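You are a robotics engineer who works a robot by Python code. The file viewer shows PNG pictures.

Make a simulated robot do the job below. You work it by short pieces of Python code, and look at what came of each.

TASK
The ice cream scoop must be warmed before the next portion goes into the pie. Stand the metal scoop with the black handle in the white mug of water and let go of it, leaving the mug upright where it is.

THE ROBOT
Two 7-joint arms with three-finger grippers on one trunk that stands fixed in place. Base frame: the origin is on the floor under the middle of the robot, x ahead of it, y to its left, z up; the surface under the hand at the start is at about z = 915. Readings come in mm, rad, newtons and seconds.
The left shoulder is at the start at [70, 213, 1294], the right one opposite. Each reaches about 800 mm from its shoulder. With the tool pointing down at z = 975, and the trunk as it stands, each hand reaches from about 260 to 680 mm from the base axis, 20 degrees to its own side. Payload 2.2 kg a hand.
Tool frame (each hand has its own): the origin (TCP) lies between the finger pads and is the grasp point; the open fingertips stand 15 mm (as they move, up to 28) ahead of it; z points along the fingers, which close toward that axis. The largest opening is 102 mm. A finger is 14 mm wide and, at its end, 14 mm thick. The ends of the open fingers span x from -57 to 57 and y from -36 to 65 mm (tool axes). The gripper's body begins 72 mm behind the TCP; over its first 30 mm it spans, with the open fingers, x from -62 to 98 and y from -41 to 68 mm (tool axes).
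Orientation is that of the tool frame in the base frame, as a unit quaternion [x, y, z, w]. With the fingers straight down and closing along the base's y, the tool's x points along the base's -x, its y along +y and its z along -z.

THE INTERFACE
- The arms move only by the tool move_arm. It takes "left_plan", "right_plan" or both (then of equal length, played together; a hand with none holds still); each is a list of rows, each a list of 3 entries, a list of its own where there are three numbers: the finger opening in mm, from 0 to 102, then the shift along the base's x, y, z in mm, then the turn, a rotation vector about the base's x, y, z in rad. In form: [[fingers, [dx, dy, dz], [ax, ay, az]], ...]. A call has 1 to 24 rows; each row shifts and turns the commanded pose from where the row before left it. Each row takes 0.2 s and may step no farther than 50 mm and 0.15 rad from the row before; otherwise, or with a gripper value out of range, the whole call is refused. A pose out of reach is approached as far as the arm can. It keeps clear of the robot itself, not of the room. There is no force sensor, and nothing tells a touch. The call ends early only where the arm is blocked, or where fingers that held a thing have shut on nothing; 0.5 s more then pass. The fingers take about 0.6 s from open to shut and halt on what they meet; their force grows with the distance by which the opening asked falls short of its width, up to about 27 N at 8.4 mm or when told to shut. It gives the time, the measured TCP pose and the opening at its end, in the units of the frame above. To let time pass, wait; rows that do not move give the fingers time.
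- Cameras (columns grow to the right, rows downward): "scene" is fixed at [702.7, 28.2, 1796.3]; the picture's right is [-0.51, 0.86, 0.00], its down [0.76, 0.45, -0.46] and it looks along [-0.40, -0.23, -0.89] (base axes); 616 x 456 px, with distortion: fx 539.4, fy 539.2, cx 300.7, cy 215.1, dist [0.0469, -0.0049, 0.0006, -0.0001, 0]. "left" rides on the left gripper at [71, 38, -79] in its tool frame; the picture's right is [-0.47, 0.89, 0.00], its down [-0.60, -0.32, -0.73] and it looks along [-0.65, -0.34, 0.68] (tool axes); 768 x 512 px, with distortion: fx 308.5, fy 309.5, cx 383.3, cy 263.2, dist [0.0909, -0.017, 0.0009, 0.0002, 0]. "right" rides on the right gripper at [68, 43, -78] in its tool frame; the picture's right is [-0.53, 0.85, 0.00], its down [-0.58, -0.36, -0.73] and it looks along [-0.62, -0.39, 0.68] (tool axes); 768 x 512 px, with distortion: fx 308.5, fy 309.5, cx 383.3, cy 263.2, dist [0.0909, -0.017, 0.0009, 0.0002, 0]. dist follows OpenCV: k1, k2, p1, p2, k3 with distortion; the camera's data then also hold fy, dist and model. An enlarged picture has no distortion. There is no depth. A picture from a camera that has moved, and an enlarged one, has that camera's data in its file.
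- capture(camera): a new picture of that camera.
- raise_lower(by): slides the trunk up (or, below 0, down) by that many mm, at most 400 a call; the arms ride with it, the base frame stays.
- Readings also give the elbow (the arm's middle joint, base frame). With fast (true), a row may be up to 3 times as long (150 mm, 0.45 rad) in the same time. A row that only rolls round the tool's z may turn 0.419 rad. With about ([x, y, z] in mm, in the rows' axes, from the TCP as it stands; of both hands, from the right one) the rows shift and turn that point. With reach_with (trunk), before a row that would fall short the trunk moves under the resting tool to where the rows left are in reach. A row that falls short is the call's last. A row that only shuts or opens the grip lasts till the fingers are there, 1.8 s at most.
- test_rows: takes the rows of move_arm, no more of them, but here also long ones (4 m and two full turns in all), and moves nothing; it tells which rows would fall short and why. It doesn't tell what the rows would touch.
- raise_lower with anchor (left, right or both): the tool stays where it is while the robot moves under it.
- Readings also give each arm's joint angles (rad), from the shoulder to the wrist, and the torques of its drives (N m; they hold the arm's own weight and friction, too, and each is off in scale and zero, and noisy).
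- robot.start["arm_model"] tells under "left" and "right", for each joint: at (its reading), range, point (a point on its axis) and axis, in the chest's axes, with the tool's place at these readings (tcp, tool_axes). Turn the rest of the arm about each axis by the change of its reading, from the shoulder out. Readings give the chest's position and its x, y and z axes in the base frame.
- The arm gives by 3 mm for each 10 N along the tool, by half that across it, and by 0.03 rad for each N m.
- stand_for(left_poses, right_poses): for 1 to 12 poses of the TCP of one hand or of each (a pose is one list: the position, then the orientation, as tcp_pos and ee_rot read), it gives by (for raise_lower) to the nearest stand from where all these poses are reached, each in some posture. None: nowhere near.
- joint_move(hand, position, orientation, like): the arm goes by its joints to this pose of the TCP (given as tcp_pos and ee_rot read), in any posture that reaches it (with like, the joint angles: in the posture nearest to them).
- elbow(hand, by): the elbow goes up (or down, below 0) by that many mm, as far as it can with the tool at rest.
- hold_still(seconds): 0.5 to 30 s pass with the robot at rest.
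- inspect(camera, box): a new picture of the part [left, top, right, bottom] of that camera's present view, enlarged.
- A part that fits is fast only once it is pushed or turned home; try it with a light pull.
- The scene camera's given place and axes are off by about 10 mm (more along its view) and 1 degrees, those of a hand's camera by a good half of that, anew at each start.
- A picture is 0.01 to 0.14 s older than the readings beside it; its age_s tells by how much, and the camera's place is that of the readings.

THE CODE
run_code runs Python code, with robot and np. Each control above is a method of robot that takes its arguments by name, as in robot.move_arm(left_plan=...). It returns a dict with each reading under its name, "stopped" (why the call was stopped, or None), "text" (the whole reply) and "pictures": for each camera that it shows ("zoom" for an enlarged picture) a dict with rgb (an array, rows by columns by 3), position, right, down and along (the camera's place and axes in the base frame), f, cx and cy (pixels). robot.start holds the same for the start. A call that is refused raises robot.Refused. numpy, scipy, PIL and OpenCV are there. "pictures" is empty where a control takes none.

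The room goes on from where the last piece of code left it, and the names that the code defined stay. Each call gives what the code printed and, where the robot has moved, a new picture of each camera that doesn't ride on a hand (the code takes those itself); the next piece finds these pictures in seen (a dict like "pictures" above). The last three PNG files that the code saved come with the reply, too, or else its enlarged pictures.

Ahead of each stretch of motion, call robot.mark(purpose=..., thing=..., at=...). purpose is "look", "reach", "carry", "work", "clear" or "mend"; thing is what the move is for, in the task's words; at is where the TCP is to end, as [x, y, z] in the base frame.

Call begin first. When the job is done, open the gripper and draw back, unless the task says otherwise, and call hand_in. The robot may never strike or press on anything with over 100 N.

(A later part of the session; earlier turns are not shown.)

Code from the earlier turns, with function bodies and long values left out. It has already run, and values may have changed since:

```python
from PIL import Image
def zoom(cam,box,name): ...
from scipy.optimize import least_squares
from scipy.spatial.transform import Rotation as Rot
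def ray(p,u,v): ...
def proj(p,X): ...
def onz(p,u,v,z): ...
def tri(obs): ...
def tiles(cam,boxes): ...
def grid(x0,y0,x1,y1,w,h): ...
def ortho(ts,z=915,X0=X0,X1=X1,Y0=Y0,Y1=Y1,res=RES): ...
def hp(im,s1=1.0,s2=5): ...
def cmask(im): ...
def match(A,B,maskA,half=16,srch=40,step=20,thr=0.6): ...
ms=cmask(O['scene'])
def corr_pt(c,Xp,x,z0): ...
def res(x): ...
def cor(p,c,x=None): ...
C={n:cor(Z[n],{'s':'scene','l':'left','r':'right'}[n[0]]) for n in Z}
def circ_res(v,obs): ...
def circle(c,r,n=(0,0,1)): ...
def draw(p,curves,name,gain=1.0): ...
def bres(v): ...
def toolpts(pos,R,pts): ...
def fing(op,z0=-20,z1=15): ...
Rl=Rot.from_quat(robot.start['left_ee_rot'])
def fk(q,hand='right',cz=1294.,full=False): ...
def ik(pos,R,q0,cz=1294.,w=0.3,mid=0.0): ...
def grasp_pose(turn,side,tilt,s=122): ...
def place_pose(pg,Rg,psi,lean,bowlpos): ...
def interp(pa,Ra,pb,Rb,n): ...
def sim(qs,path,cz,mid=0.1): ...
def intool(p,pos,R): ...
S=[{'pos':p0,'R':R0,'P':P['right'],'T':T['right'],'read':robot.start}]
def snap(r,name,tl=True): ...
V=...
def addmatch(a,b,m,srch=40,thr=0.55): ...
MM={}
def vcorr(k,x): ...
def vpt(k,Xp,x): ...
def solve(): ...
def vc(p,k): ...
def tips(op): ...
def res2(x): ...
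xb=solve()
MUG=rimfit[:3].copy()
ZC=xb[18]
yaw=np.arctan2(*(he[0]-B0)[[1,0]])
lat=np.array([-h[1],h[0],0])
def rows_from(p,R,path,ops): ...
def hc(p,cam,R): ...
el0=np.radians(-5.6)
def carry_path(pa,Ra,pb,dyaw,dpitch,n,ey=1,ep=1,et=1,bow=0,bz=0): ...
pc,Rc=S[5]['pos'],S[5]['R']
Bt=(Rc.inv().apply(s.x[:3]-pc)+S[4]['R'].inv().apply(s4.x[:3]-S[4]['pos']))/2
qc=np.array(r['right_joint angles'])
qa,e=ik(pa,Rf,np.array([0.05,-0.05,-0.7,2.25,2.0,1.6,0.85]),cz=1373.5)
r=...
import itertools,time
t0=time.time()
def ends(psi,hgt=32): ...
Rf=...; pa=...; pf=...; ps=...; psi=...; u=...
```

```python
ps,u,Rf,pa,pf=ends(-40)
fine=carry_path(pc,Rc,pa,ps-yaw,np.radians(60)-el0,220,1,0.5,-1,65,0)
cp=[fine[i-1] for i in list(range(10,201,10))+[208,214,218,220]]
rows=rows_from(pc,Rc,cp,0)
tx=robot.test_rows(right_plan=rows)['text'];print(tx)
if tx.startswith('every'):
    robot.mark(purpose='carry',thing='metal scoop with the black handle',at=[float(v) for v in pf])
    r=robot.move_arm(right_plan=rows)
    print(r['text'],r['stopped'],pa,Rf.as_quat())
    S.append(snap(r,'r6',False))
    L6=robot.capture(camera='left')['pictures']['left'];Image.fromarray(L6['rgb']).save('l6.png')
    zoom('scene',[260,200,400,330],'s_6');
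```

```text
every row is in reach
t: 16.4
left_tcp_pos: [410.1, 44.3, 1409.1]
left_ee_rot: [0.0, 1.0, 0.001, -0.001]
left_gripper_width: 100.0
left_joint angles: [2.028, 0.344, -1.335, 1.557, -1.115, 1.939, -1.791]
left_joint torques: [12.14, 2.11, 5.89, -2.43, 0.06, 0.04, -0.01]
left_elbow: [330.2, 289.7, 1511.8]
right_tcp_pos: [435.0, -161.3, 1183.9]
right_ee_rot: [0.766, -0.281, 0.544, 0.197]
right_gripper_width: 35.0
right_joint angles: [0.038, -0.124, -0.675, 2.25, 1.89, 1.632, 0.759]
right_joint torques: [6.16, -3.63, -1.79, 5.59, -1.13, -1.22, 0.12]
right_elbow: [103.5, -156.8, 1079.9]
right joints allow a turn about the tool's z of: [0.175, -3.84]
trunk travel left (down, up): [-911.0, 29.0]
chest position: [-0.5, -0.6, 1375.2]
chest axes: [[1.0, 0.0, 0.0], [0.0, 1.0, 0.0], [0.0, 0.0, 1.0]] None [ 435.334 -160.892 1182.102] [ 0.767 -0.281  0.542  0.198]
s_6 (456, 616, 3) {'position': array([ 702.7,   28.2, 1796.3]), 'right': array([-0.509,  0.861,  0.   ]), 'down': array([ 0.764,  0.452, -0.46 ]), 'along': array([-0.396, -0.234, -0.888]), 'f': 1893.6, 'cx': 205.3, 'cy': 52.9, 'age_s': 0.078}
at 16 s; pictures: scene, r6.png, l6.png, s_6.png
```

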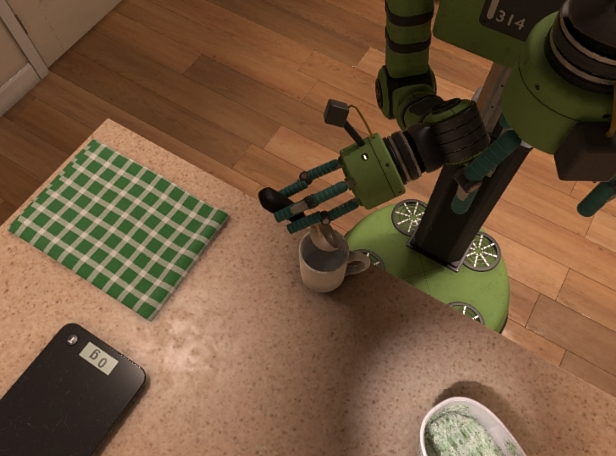

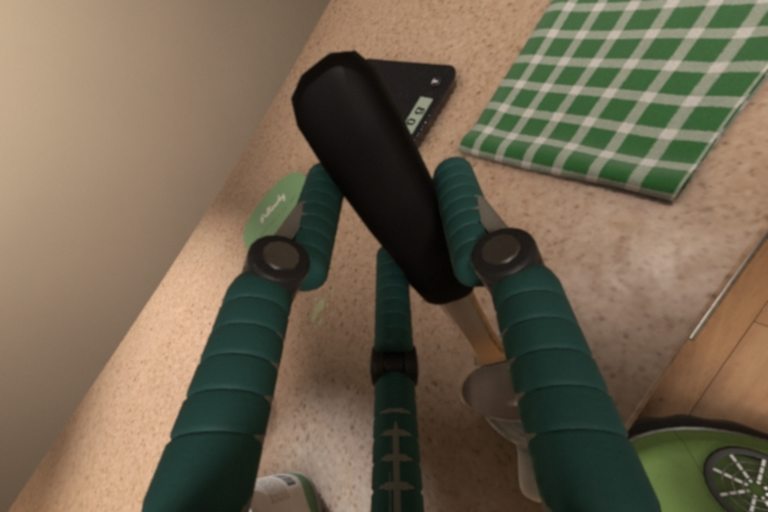

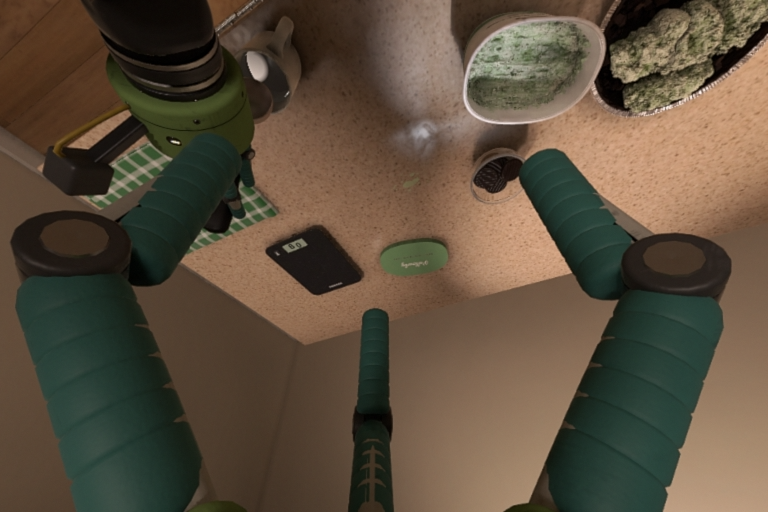

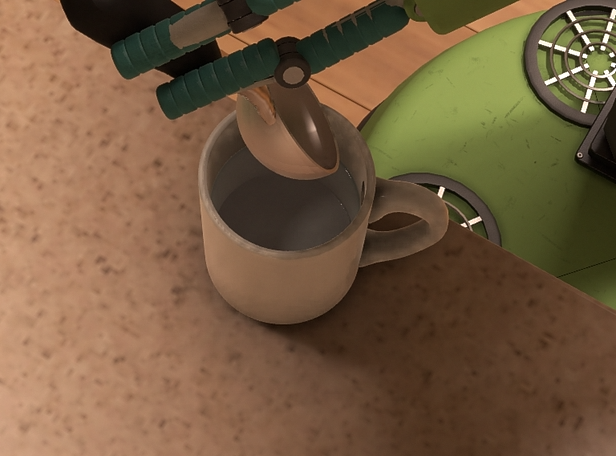

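```python
Nt=S[5]['R'].inv().apply(np.array([0.096,0.06,1.]));Nt/=np.linalg.norm(Nt)
pc,Rc=S[-1]['pos'],S[-1]['R']
def check(tag,lbox=[215,35,310,135],sbox=[285,205,375,300]):
    pc,Rc=S[-1]['pos'],S[-1]['R']
    b=pc+Rc.apply(Bt);n=Rc.apply(Nt);print('bowl',b,'along',(b-MUG)@u,'side',(b-MUG)@np.array([-u[1],u[0],0]),'n',n)
    cs=[circle(MUG,39.7)[::2],circle(b,28.6,n)[::2]]
    C['s'+tag]=vc(robot.inspect(camera='scene',box=sbox)['pictures']['zoom'],'S')
    C['l'+tag]=hc(robot.inspect(camera='left',box=lbox)['pictures']['zoom'],'left',Rl)
    C['r'+tag]=hc(robot.inspect(camera='right',box=[400,290,600,512])['pictures']['zoom'],'right',Rc)
    for k,f in zip('slr','abc'): draw(C[k+tag],cs,f+'.png',1.5)
check('6')
```

```text
bowl [ 398.008 -136.332 1071.416] along -2.5838850017137327 side -0.3103520571294892 n [-0.649  0.565  0.509]
at 16 s; pictures: a.png, b.png, c.png
```

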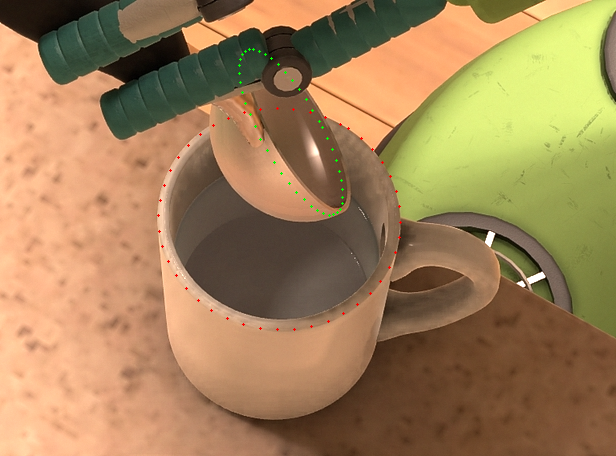

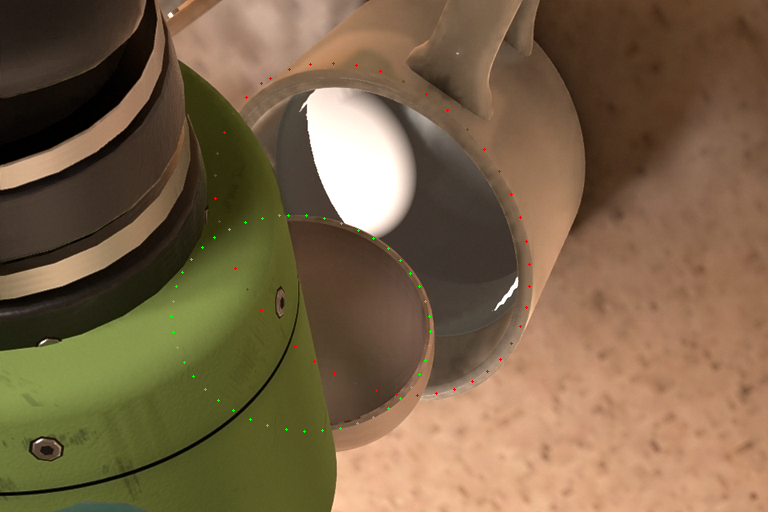

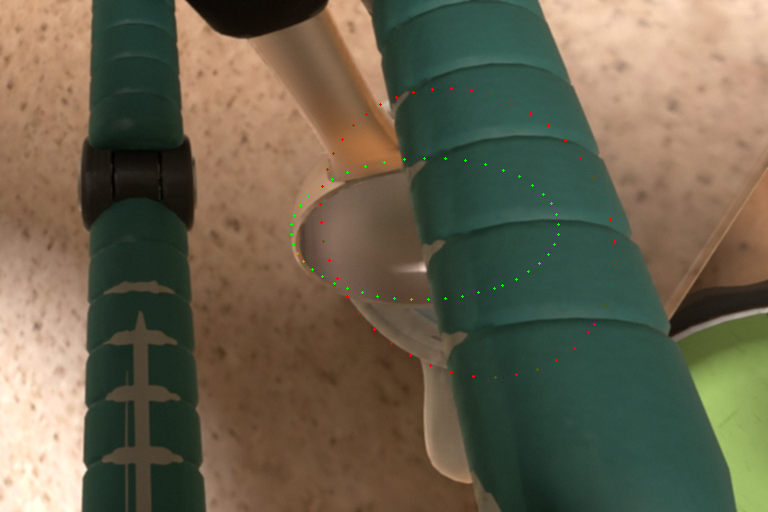

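```python
def register(key,cam,R):
    p=robot.capture(camera=cam)['pictures'][cam]
    ts=tiles(cam,grid(0,0,768,384 if cam=='left' else 512,192,128))
    V[key]={'P':p,'T':ts,'R':R,'cam':1 if cam=='left' else 2,'O':ortho(ts)}
    addmatch('S',key,ms);A,B=MM.pop(('S',key));A=vpt('S',A,xb)
    c=V[key]['cam']*6;t0=R.apply(xb[c:c+3]);w0=R.apply(xb[c+3:c+6])
    def f(y):
        o=p['position'];d=Rot.from_rotvec(w0+y[3:]).apply(B-o);o=o+t0+y[:3]
        X=o+d*((ZC-o[2])/d[:,2])[:,None]
        return np.r_[(X-A)[:,:2].ravel()/0.5,y[:3]/1.5,y[3:]/0.003]
    s=least_squares(f,np.zeros(6),x_scale=[1]*3+[.002]*3);print(key,s.x,np.std(s.fun[:-6])*.5)
    def fix(z):
        q=dict(z);q['position']=z['position']+t0+s.x[:3]
        for a in['right','down','along']: q[a]=Rot.from_rotvec(w0+s.x[3:]).apply(z[a])
        return q
    return fix
fixL=register('L6','left',Rl)
C['l6']=fixL(robot.inspect(camera='left',box=[215,35,310,135])['pictures']['zoom'])
bowl={'s6':[(351,195),(340,214),(300,185),(268,135),(322,112),(340,150),(252,103)],
      'l6':[(295,215),(350,222),(400,253),(427,293),(434,335),(420,385),(380,414),(335,426)],
      'r6':[(296,245),(310,205),(345,181),(395,169),(320,278),(370,299),(420,304)]}
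s=least_squares(bres,[398,-136,1071,28.6,-1.27,1.1]);n=np.r_[s.x[4:],1];n/=np.linalg.norm(n)
v=np.array([-u[1],u[0],0])
print('bowl',s.x[:4],n,np.std(s.fun),Rc.inv().apply(s.x[:3]-pc),(s.x[:3]-MUG)@u,(s.x[:3]-MUG)@v)
Bnow=s.x[:3].copy();Nnow=n
fl={'s_mug':[(252,181),(200,194),(305,197),(172,222),(338,232)],'l_mug':[(440,358),(400,352),(350,325),(310,275),(294,225)]}
s=least_squares(circ_res,[400,-137,925,35],args=(fl,));print('floor',s.x,np.std(s.fun))
for k in fl:
    s=least_squares(lambda y:circ_res(np.r_[MUG[:2],y],{k:fl[k]}),[925,35]);print(k,s.x,np.std(s.fun))
cs=[circle(MUG,35.5)[::2],circle([*MUG[:2],ZC+11],35.5)[::2],circle([*MUG[:2],ZC+60],35.5)[::2]]
draw(C['s_mug'],cs,'a.png',2.5);draw(C['l_mug'],cs,'b.png',3);draw(C['l6'],cs,'c.png',2);
```

```text
S L6 127 120 [  9.89  -20.929]
L6 [-0.661 -0.251 -0.434  0.001  0.    -0.   ] 0.16215248176815616
bowl [ 396.348 -135.188 1072.428   28.921] [-0.644  0.577  0.503] 0.9876221978412519 [-120.521    5.385   -6.9  ] -4.591458783815716 -0.5011016609192933
floor [ 401.149 -137.624  934.461   35.028] 0.31040593360623914
s_mug [930.806  35.414] 0.21070064820641382
l_mug [933.6    35.686] 0.3977597210539071
at 16 s; pictures: a.png, b.png, c.png
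```

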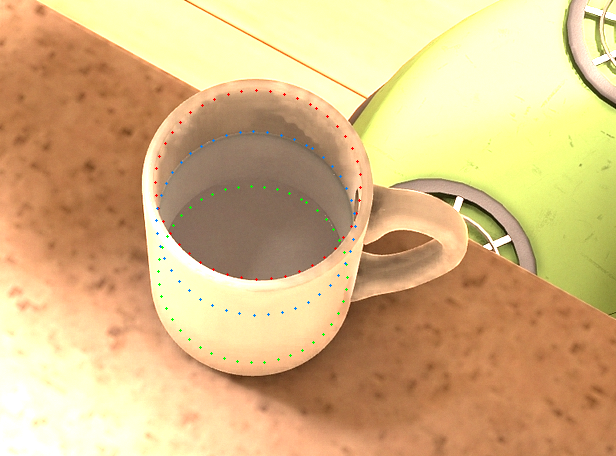

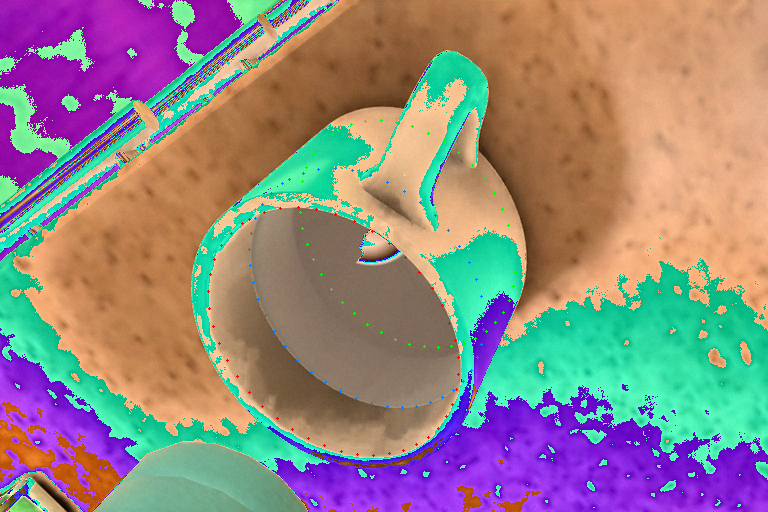

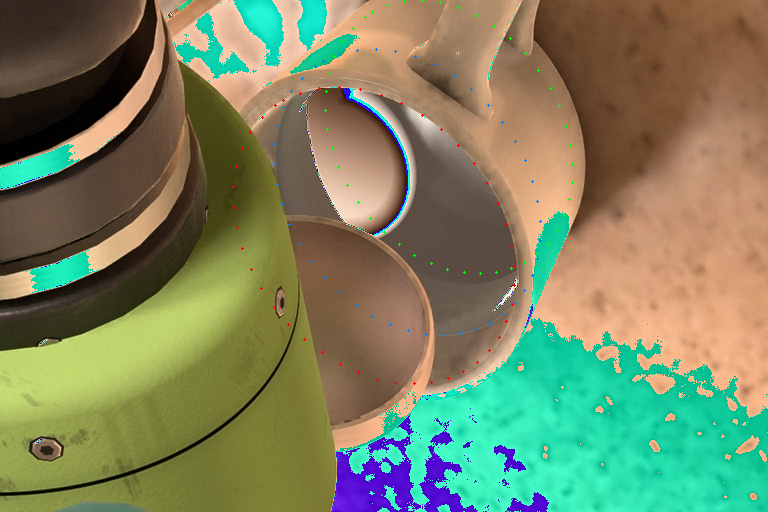

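```python
Bt2=Rc.inv().apply(Bnow-pc)*0.8+Bt*0.2
def pose_for(al,z,dl):
    R=Rot.from_rotvec(v*np.radians(dl))*Rc
    return np.array([*MUG[:2],z])+al*u-R.apply(Bt2),R
path=[pose_for(*a) for a in [(-4,1064,0),(-4,1048,0),(-4,1030,0),(-4.5,1013,.4),(-6,998,1),(-7.5,985,1.7),(-9,975,2.4),(-10,967.5,2.9),(-10.7,962.5,3.2),(-11,959.6,3.3)]]
rows=rows_from(pc,Rc,path,0)
tx=robot.test_rows(right_plan=rows)['text'];print(tx)
if tx.startswith('every'):
    robot.mark(purpose='carry',thing='metal scoop into the white mug of water',at=[float(a) for a in path[-1][0]])
    r=robot.move_arm(right_plan=rows)
    print(r['text'],r['stopped'],path[-1][0],path[-1][1].as_quat())
    S.append(snap(r,'r7',False))
    Bt=Bt2
    check('7')
```

```text
every row is in reach
t: 18.7
left_tcp_pos: [410.4, 44.2, 1409.1]
left_ee_rot: [0.0, 1.0, 0.001, -0.001]
left_gripper_width: 100.0
left_joint angles: [2.028, 0.344, -1.335, 1.557, -1.115, 1.939, -1.791]
left_joint torques: [12.36, 1.73, 5.87, -2.49, 0.11, 0.05, -0.02]
left_elbow: [330.2, 289.7, 1511.8]
right_tcp_pos: [434.8, -162.2, 1068.0]
right_ee_rot: [0.781, -0.288, 0.521, 0.191]
right_gripper_width: 35.0
right_joint angles: [-0.096, -0.026, -0.637, 2.021, 1.953, 1.491, 1.114]
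right_joint torques: [5.15, -3.48, -1.51, 6.23, -1.3, -0.82, 0.11]
right_elbow: [64.1, -190.9, 1073.1]
right joints allow a turn about the tool's z of: [1.047, -4.363]
trunk travel left (down, up): [-911.0, 29.0]
chest position: [-0.2, -0.7, 1375.3]
chest axes: [[1.0, 0.0, -0.0002], [0.0, 1.0, 0.0001], [0.0002, -0.0001, 1.0]] None [ 434.947 -160.651 1068.442] [ 0.781 -0.287  0.522  0.189]
bowl [ 391.608 -132.191  959.172] along -10.148906635210748 side -1.2523504616183794 n [-0.623  0.549  0.557]
at 19 s; pictures: scene, a.png, b.png, c.png
```

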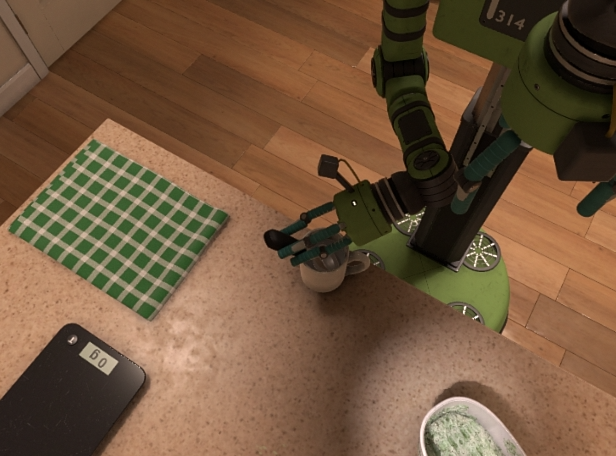

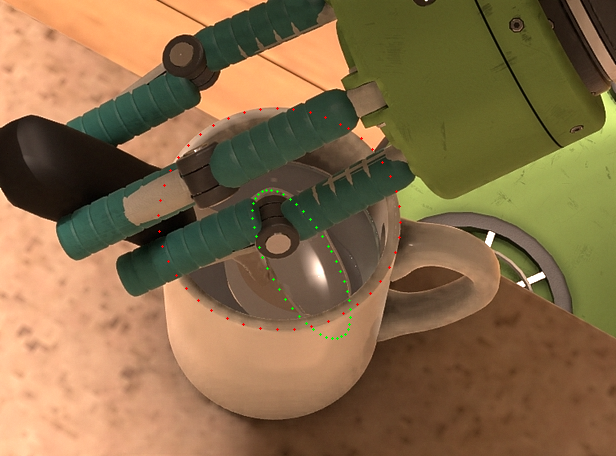

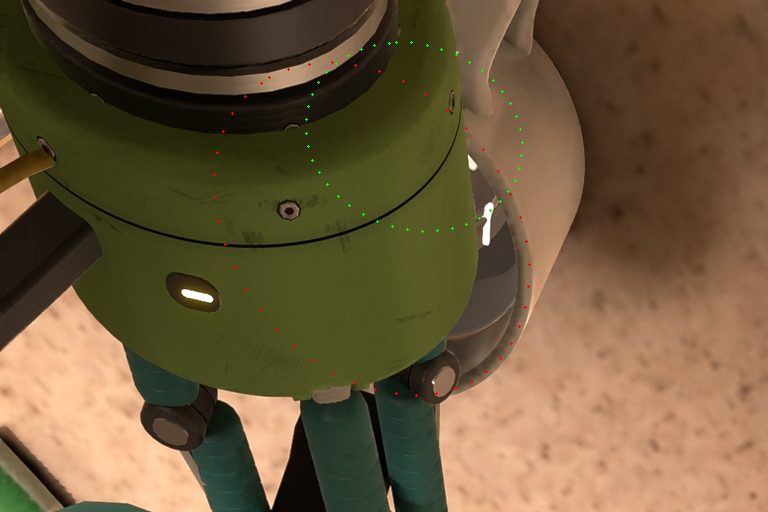

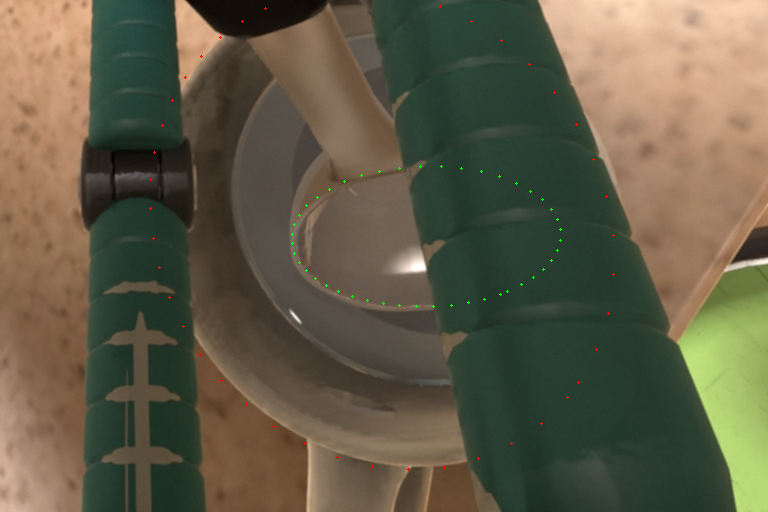

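```python
d=-1.5*u+0.8*v+np.array([0,0,-6.])
robot.mark(purpose='carry',thing='metal scoop into the white mug of water',at=[float(a) for a in S[-1]['pos']+d])
r=robot.move_arm(right_plan=[[0,[float(a) for a in d*k],[0,0,0]] for k in (0.45,0.35,0.2)])
print(r['text'],r['stopped'],S[-1]['pos']+d)
S.append(snap(r,'r8',False))
check('8')
```

```text
t: 19.7
left_tcp_pos: [410.4, 44.2, 1409.1]
left_ee_rot: [0.0, 1.0, 0.001, -0.001]
left_gripper_width: 100.0
left_joint angles: [2.028, 0.344, -1.335, 1.557, -1.115, 1.939, -1.791]
left_joint torques: [12.34, 1.76, 5.87, -2.7, 0.09, 0.04, -0.03]
left_elbow: [330.2, 289.7, 1511.8]
right_tcp_pos: [434.3, -159.4, 1063.1]
right_ee_rot: [0.782, -0.287, 0.521, 0.189]
right_gripper_width: 35.0
right_joint angles: [-0.103, -0.026, -0.641, 2.002, 1.948, 1.482, 1.136]
right_joint torques: [5.29, -2.66, -1.33, 6.17, -1.35, -0.84, 0.16]
right_elbow: [63.1, -188.6, 1071.4]
right joints allow a turn about the tool's z of: [1.222, -4.363]
trunk travel left (down, up): [-911.0, 29.0]
chest position: [-0.2, -0.7, 1375.3]
chest axes: [[1.0, 0.0, -0.0001], [0.0, 1.0, 0.0001], [0.0001, -0.0001, 1.0]] None [ 434.165 -160.623 1062.   ]
bowl [ 390.952 -129.305  954.358] along -12.506299609772839 side 0.5360255876307419 n [-0.625  0.545  0.559]
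at 20 s; pictures: scene, a.png, b.png, c.png
```

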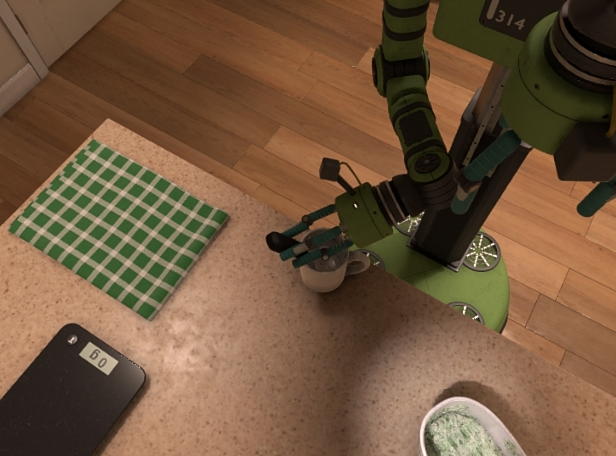

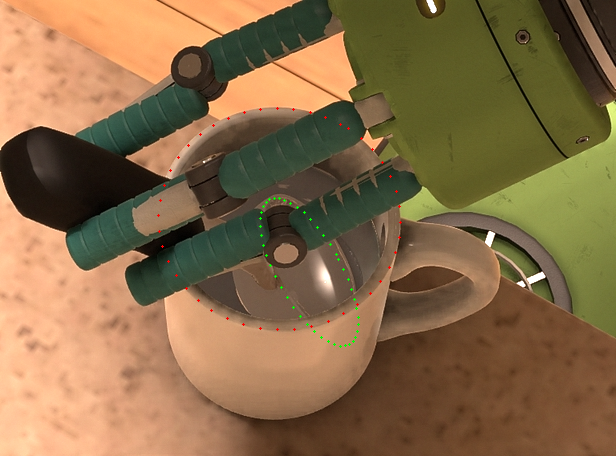

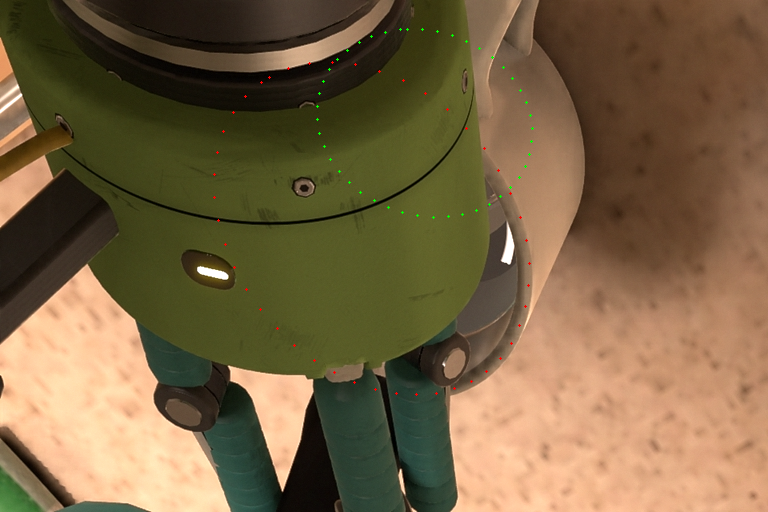

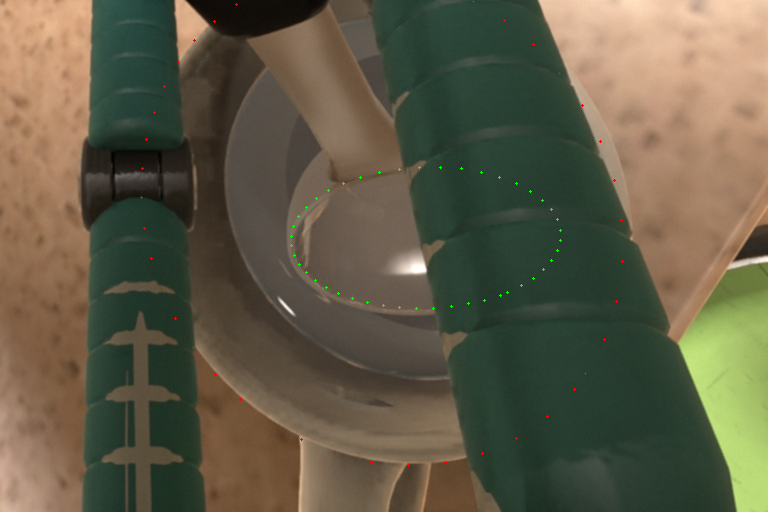

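```python
d=-0.5*u+np.array([0,0,-3.])
robot.mark(purpose='carry',thing='metal scoop into the white mug of water',at=[float(a) for a in S[-1]['pos']+d])
r=robot.move_arm(right_plan=[[0,[float(a) for a in d*k],[0,0,0]] for k in (0.6,0.4)])
print(r['right_tcp_pos'],r['right_joint torques'],r['stopped'])
robot.mark(purpose='clear',thing='metal scoop with the black handle',at=[float(a) for a in r['right_tcp_pos']])
r=robot.move_arm(right_plan=[[o,[0,0,0],[0,0,0]] for o in (38,44,58)])
print(r['text'],r['stopped'])
S.append(snap(r,'r9',False))
check('9',sbox=[255,195,385,305])
Image.fromarray(S[-1]['P']['rgb']).save('b.png')
```

```text
[432.4, -159.9, 1058.8] [5.2, -2.67, -1.74, 6.92, -1.46, -0.78, 0.09] None
t: 21.5
left_tcp_pos: [410.1, 44.3, 1409.1]
left_ee_rot: [0.0, 1.0, 0.001, -0.001]
left_gripper_width: 100.0
left_joint angles: [2.028, 0.344, -1.335, 1.557, -1.115, 1.939, -1.791]
left_joint torques: [12.43, 1.73, 5.89, -2.58, 0.08, 0.04, -0.02]
left_elbow: [330.2, 289.7, 1511.8]
right_tcp_pos: [432.2, -159.9, 1059.1]
right_ee_rot: [0.782, -0.287, 0.521, 0.189]
right_gripper_width: 55.6
right_joint angles: [-0.106, -0.024, -0.641, 1.997, 1.944, 1.478, 1.145]
right_joint torques: [4.93, -3.03, -1.53, 6.04, -1.16, -0.61, 0.11]
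right_elbow: [62.7, -186.7, 1071.6]
right joints allow a turn about the tool's z of: [1.222, -4.363]
trunk travel left (down, up): [-911.0, 29.0]
chest position: [-0.4, -0.6, 1375.3]
chest axes: [[1.0, 0.0, 0.0], [0.0, 1.0, 0.0], [0.0, 0.0, 1.0]] None
bowl [ 388.852 -129.805  950.358] along -13.793599135479441 side -1.196850614270494 n [-0.625  0.545  0.559]
at 22 s; pictures: scene, a.png, c.png, b.png
```

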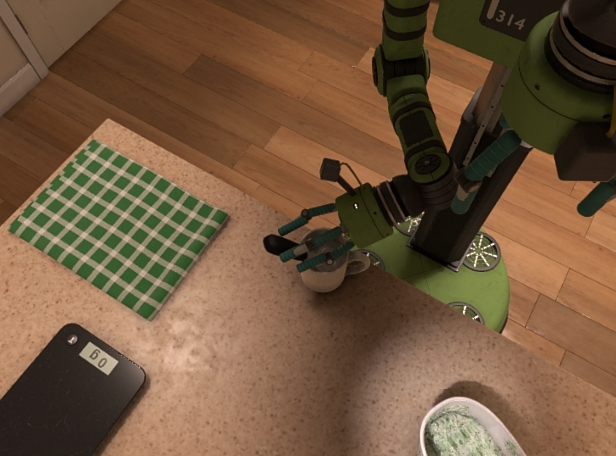

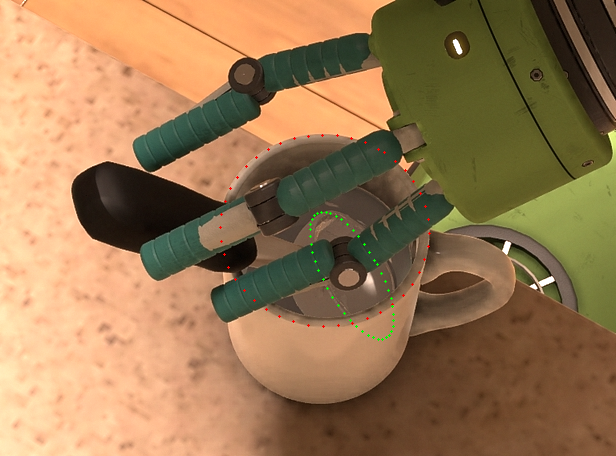

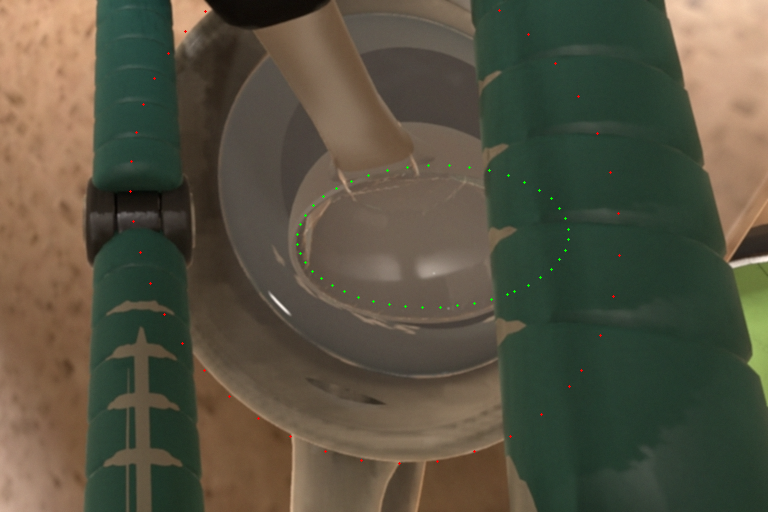

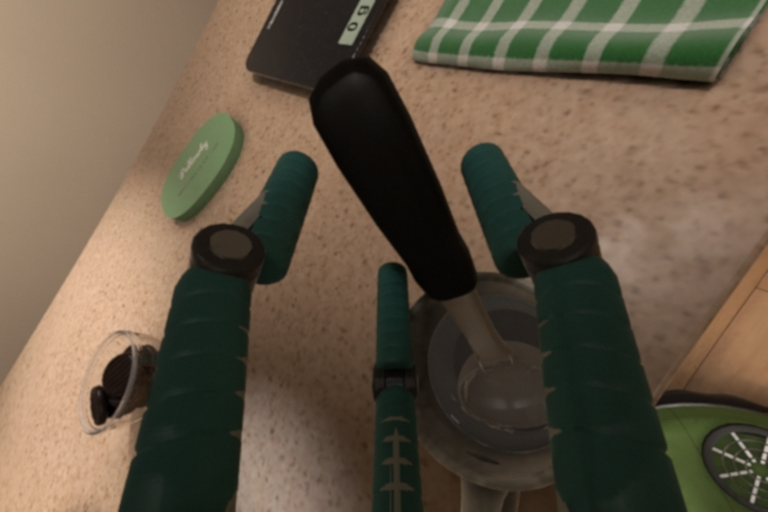

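```python
pc,Rc=S[-1]['pos'],S[-1]['R'];tz=Rc.apply([0,0,1])
path=[(pc-tz*a+np.array([0,0,b]),Rc) for a,b in [(8,2),(20,10),(31,26),(38,48),(42,72),(44,92),(45,102)]]
rows=rows_from(pc,Rc,path,[58,58,58,72,88,100,100])
tx=robot.test_rows(right_plan=rows)['text'];print(tx,path[-1][0])
print(ik(path[-1][0],Rc,np.array(r['right_joint angles']),cz=1375))
if tx.startswith('every'):
    robot.mark(purpose='clear',thing='metal scoop with the black handle',at=[float(a) for a in path[-1][0]])
    r=robot.move_arm(right_plan=rows)
    print(r['text'],r['stopped'])
    S.append(snap(r,'r10',False))
    draw(vc(robot.inspect(camera='scene',box=[245,195,385,305])['pictures']['zoom'],'S'),[circle(MUG,39.7)[::2]],'a.png',1.4)
    Image.fromarray(robot.capture(camera='left')['pictures']['left']['rgb']).save('l10.png')
```

```text
every row is in reach [ 400.447 -133.169 1178.485]
(array([-0.053, -0.204, -0.772,  2.271,  1.784,  1.665,  0.752]), np.float64(0.00032479192077780855))
t: 23.5
left_tcp_pos: [410.1, 44.4, 1409.0]
left_ee_rot: [0.0, 1.0, 0.001, -0.001]
left_gripper_width: 100.0
left_joint angles: [2.03, 0.344, -1.335, 1.557, -1.115, 1.939, -1.791]
left_joint torques: [12.27, 1.91, 6.01, -2.73, 0.1, 0.07, -0.03]
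left_elbow: [330.7, 289.9, 1508.5]
right_tcp_pos: [400.3, -132.1, 1179.8]
right_ee_rot: [0.782, -0.287, 0.521, 0.188]
right_gripper_width: 97.6
right_joint angles: [0.03, -0.131, -0.824, 2.279, 1.829, 1.782, 0.768]
right_joint torques: [5.69, -4.28, -1.72, 4.56, -0.89, -0.91, 0.06]
right_elbow: [96.7, -154.5, 1079.1]
right joints allow a turn about the tool's z of: [0.0, -3.84]
trunk travel left (down, up): [-911.0, 29.0]
chest position: [-0.5, -0.5, 1374.7]
chest axes: [[1.0, 0.0, 0.0001], [0.0, 1.0, -0.0001], [-0.0001, 0.0001, 1.0]] None
at 23 s; pictures: scene, r10.png, a.png, l10.png
```

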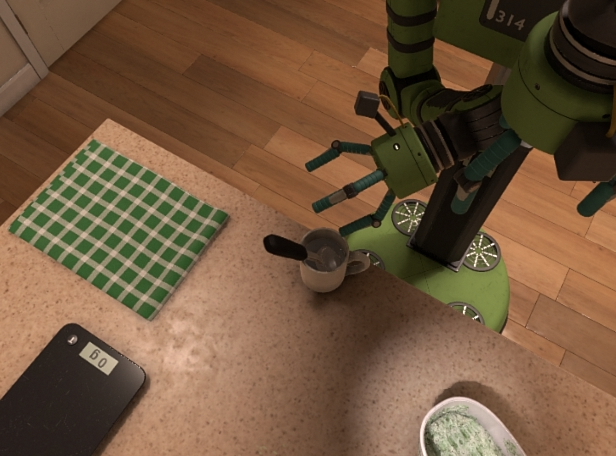

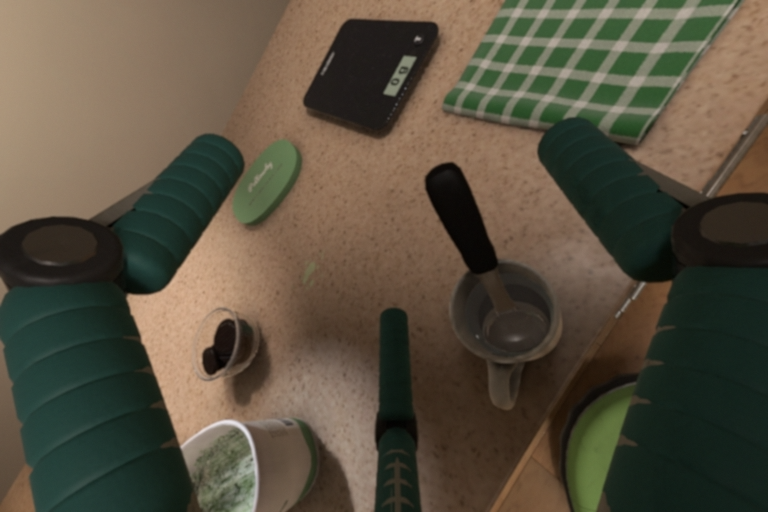

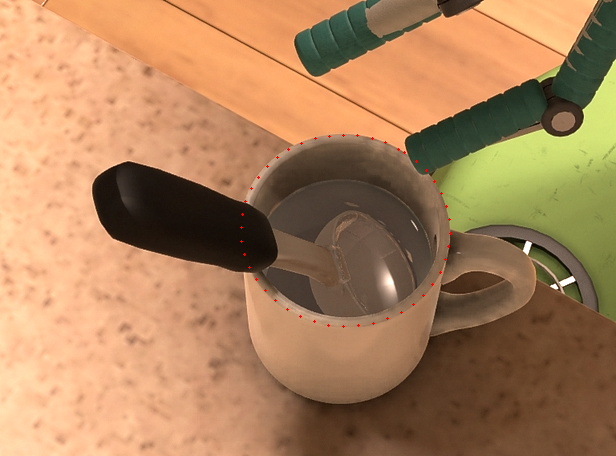

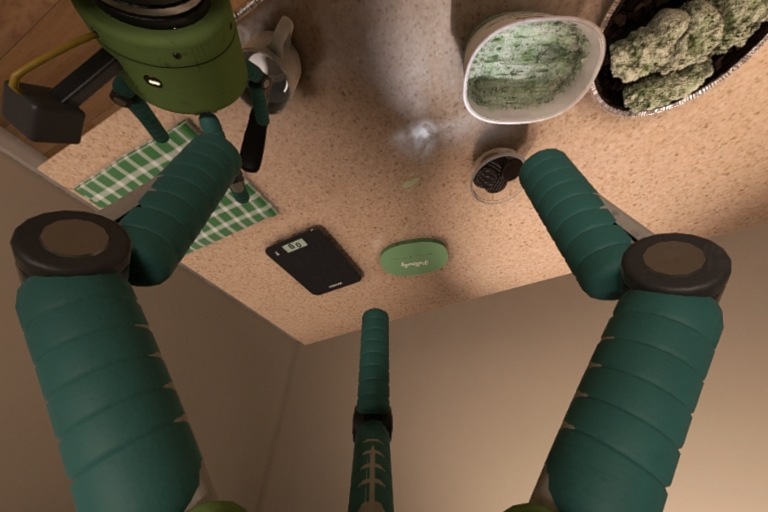

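Request:
hand_in()

```text
Handed in.
```

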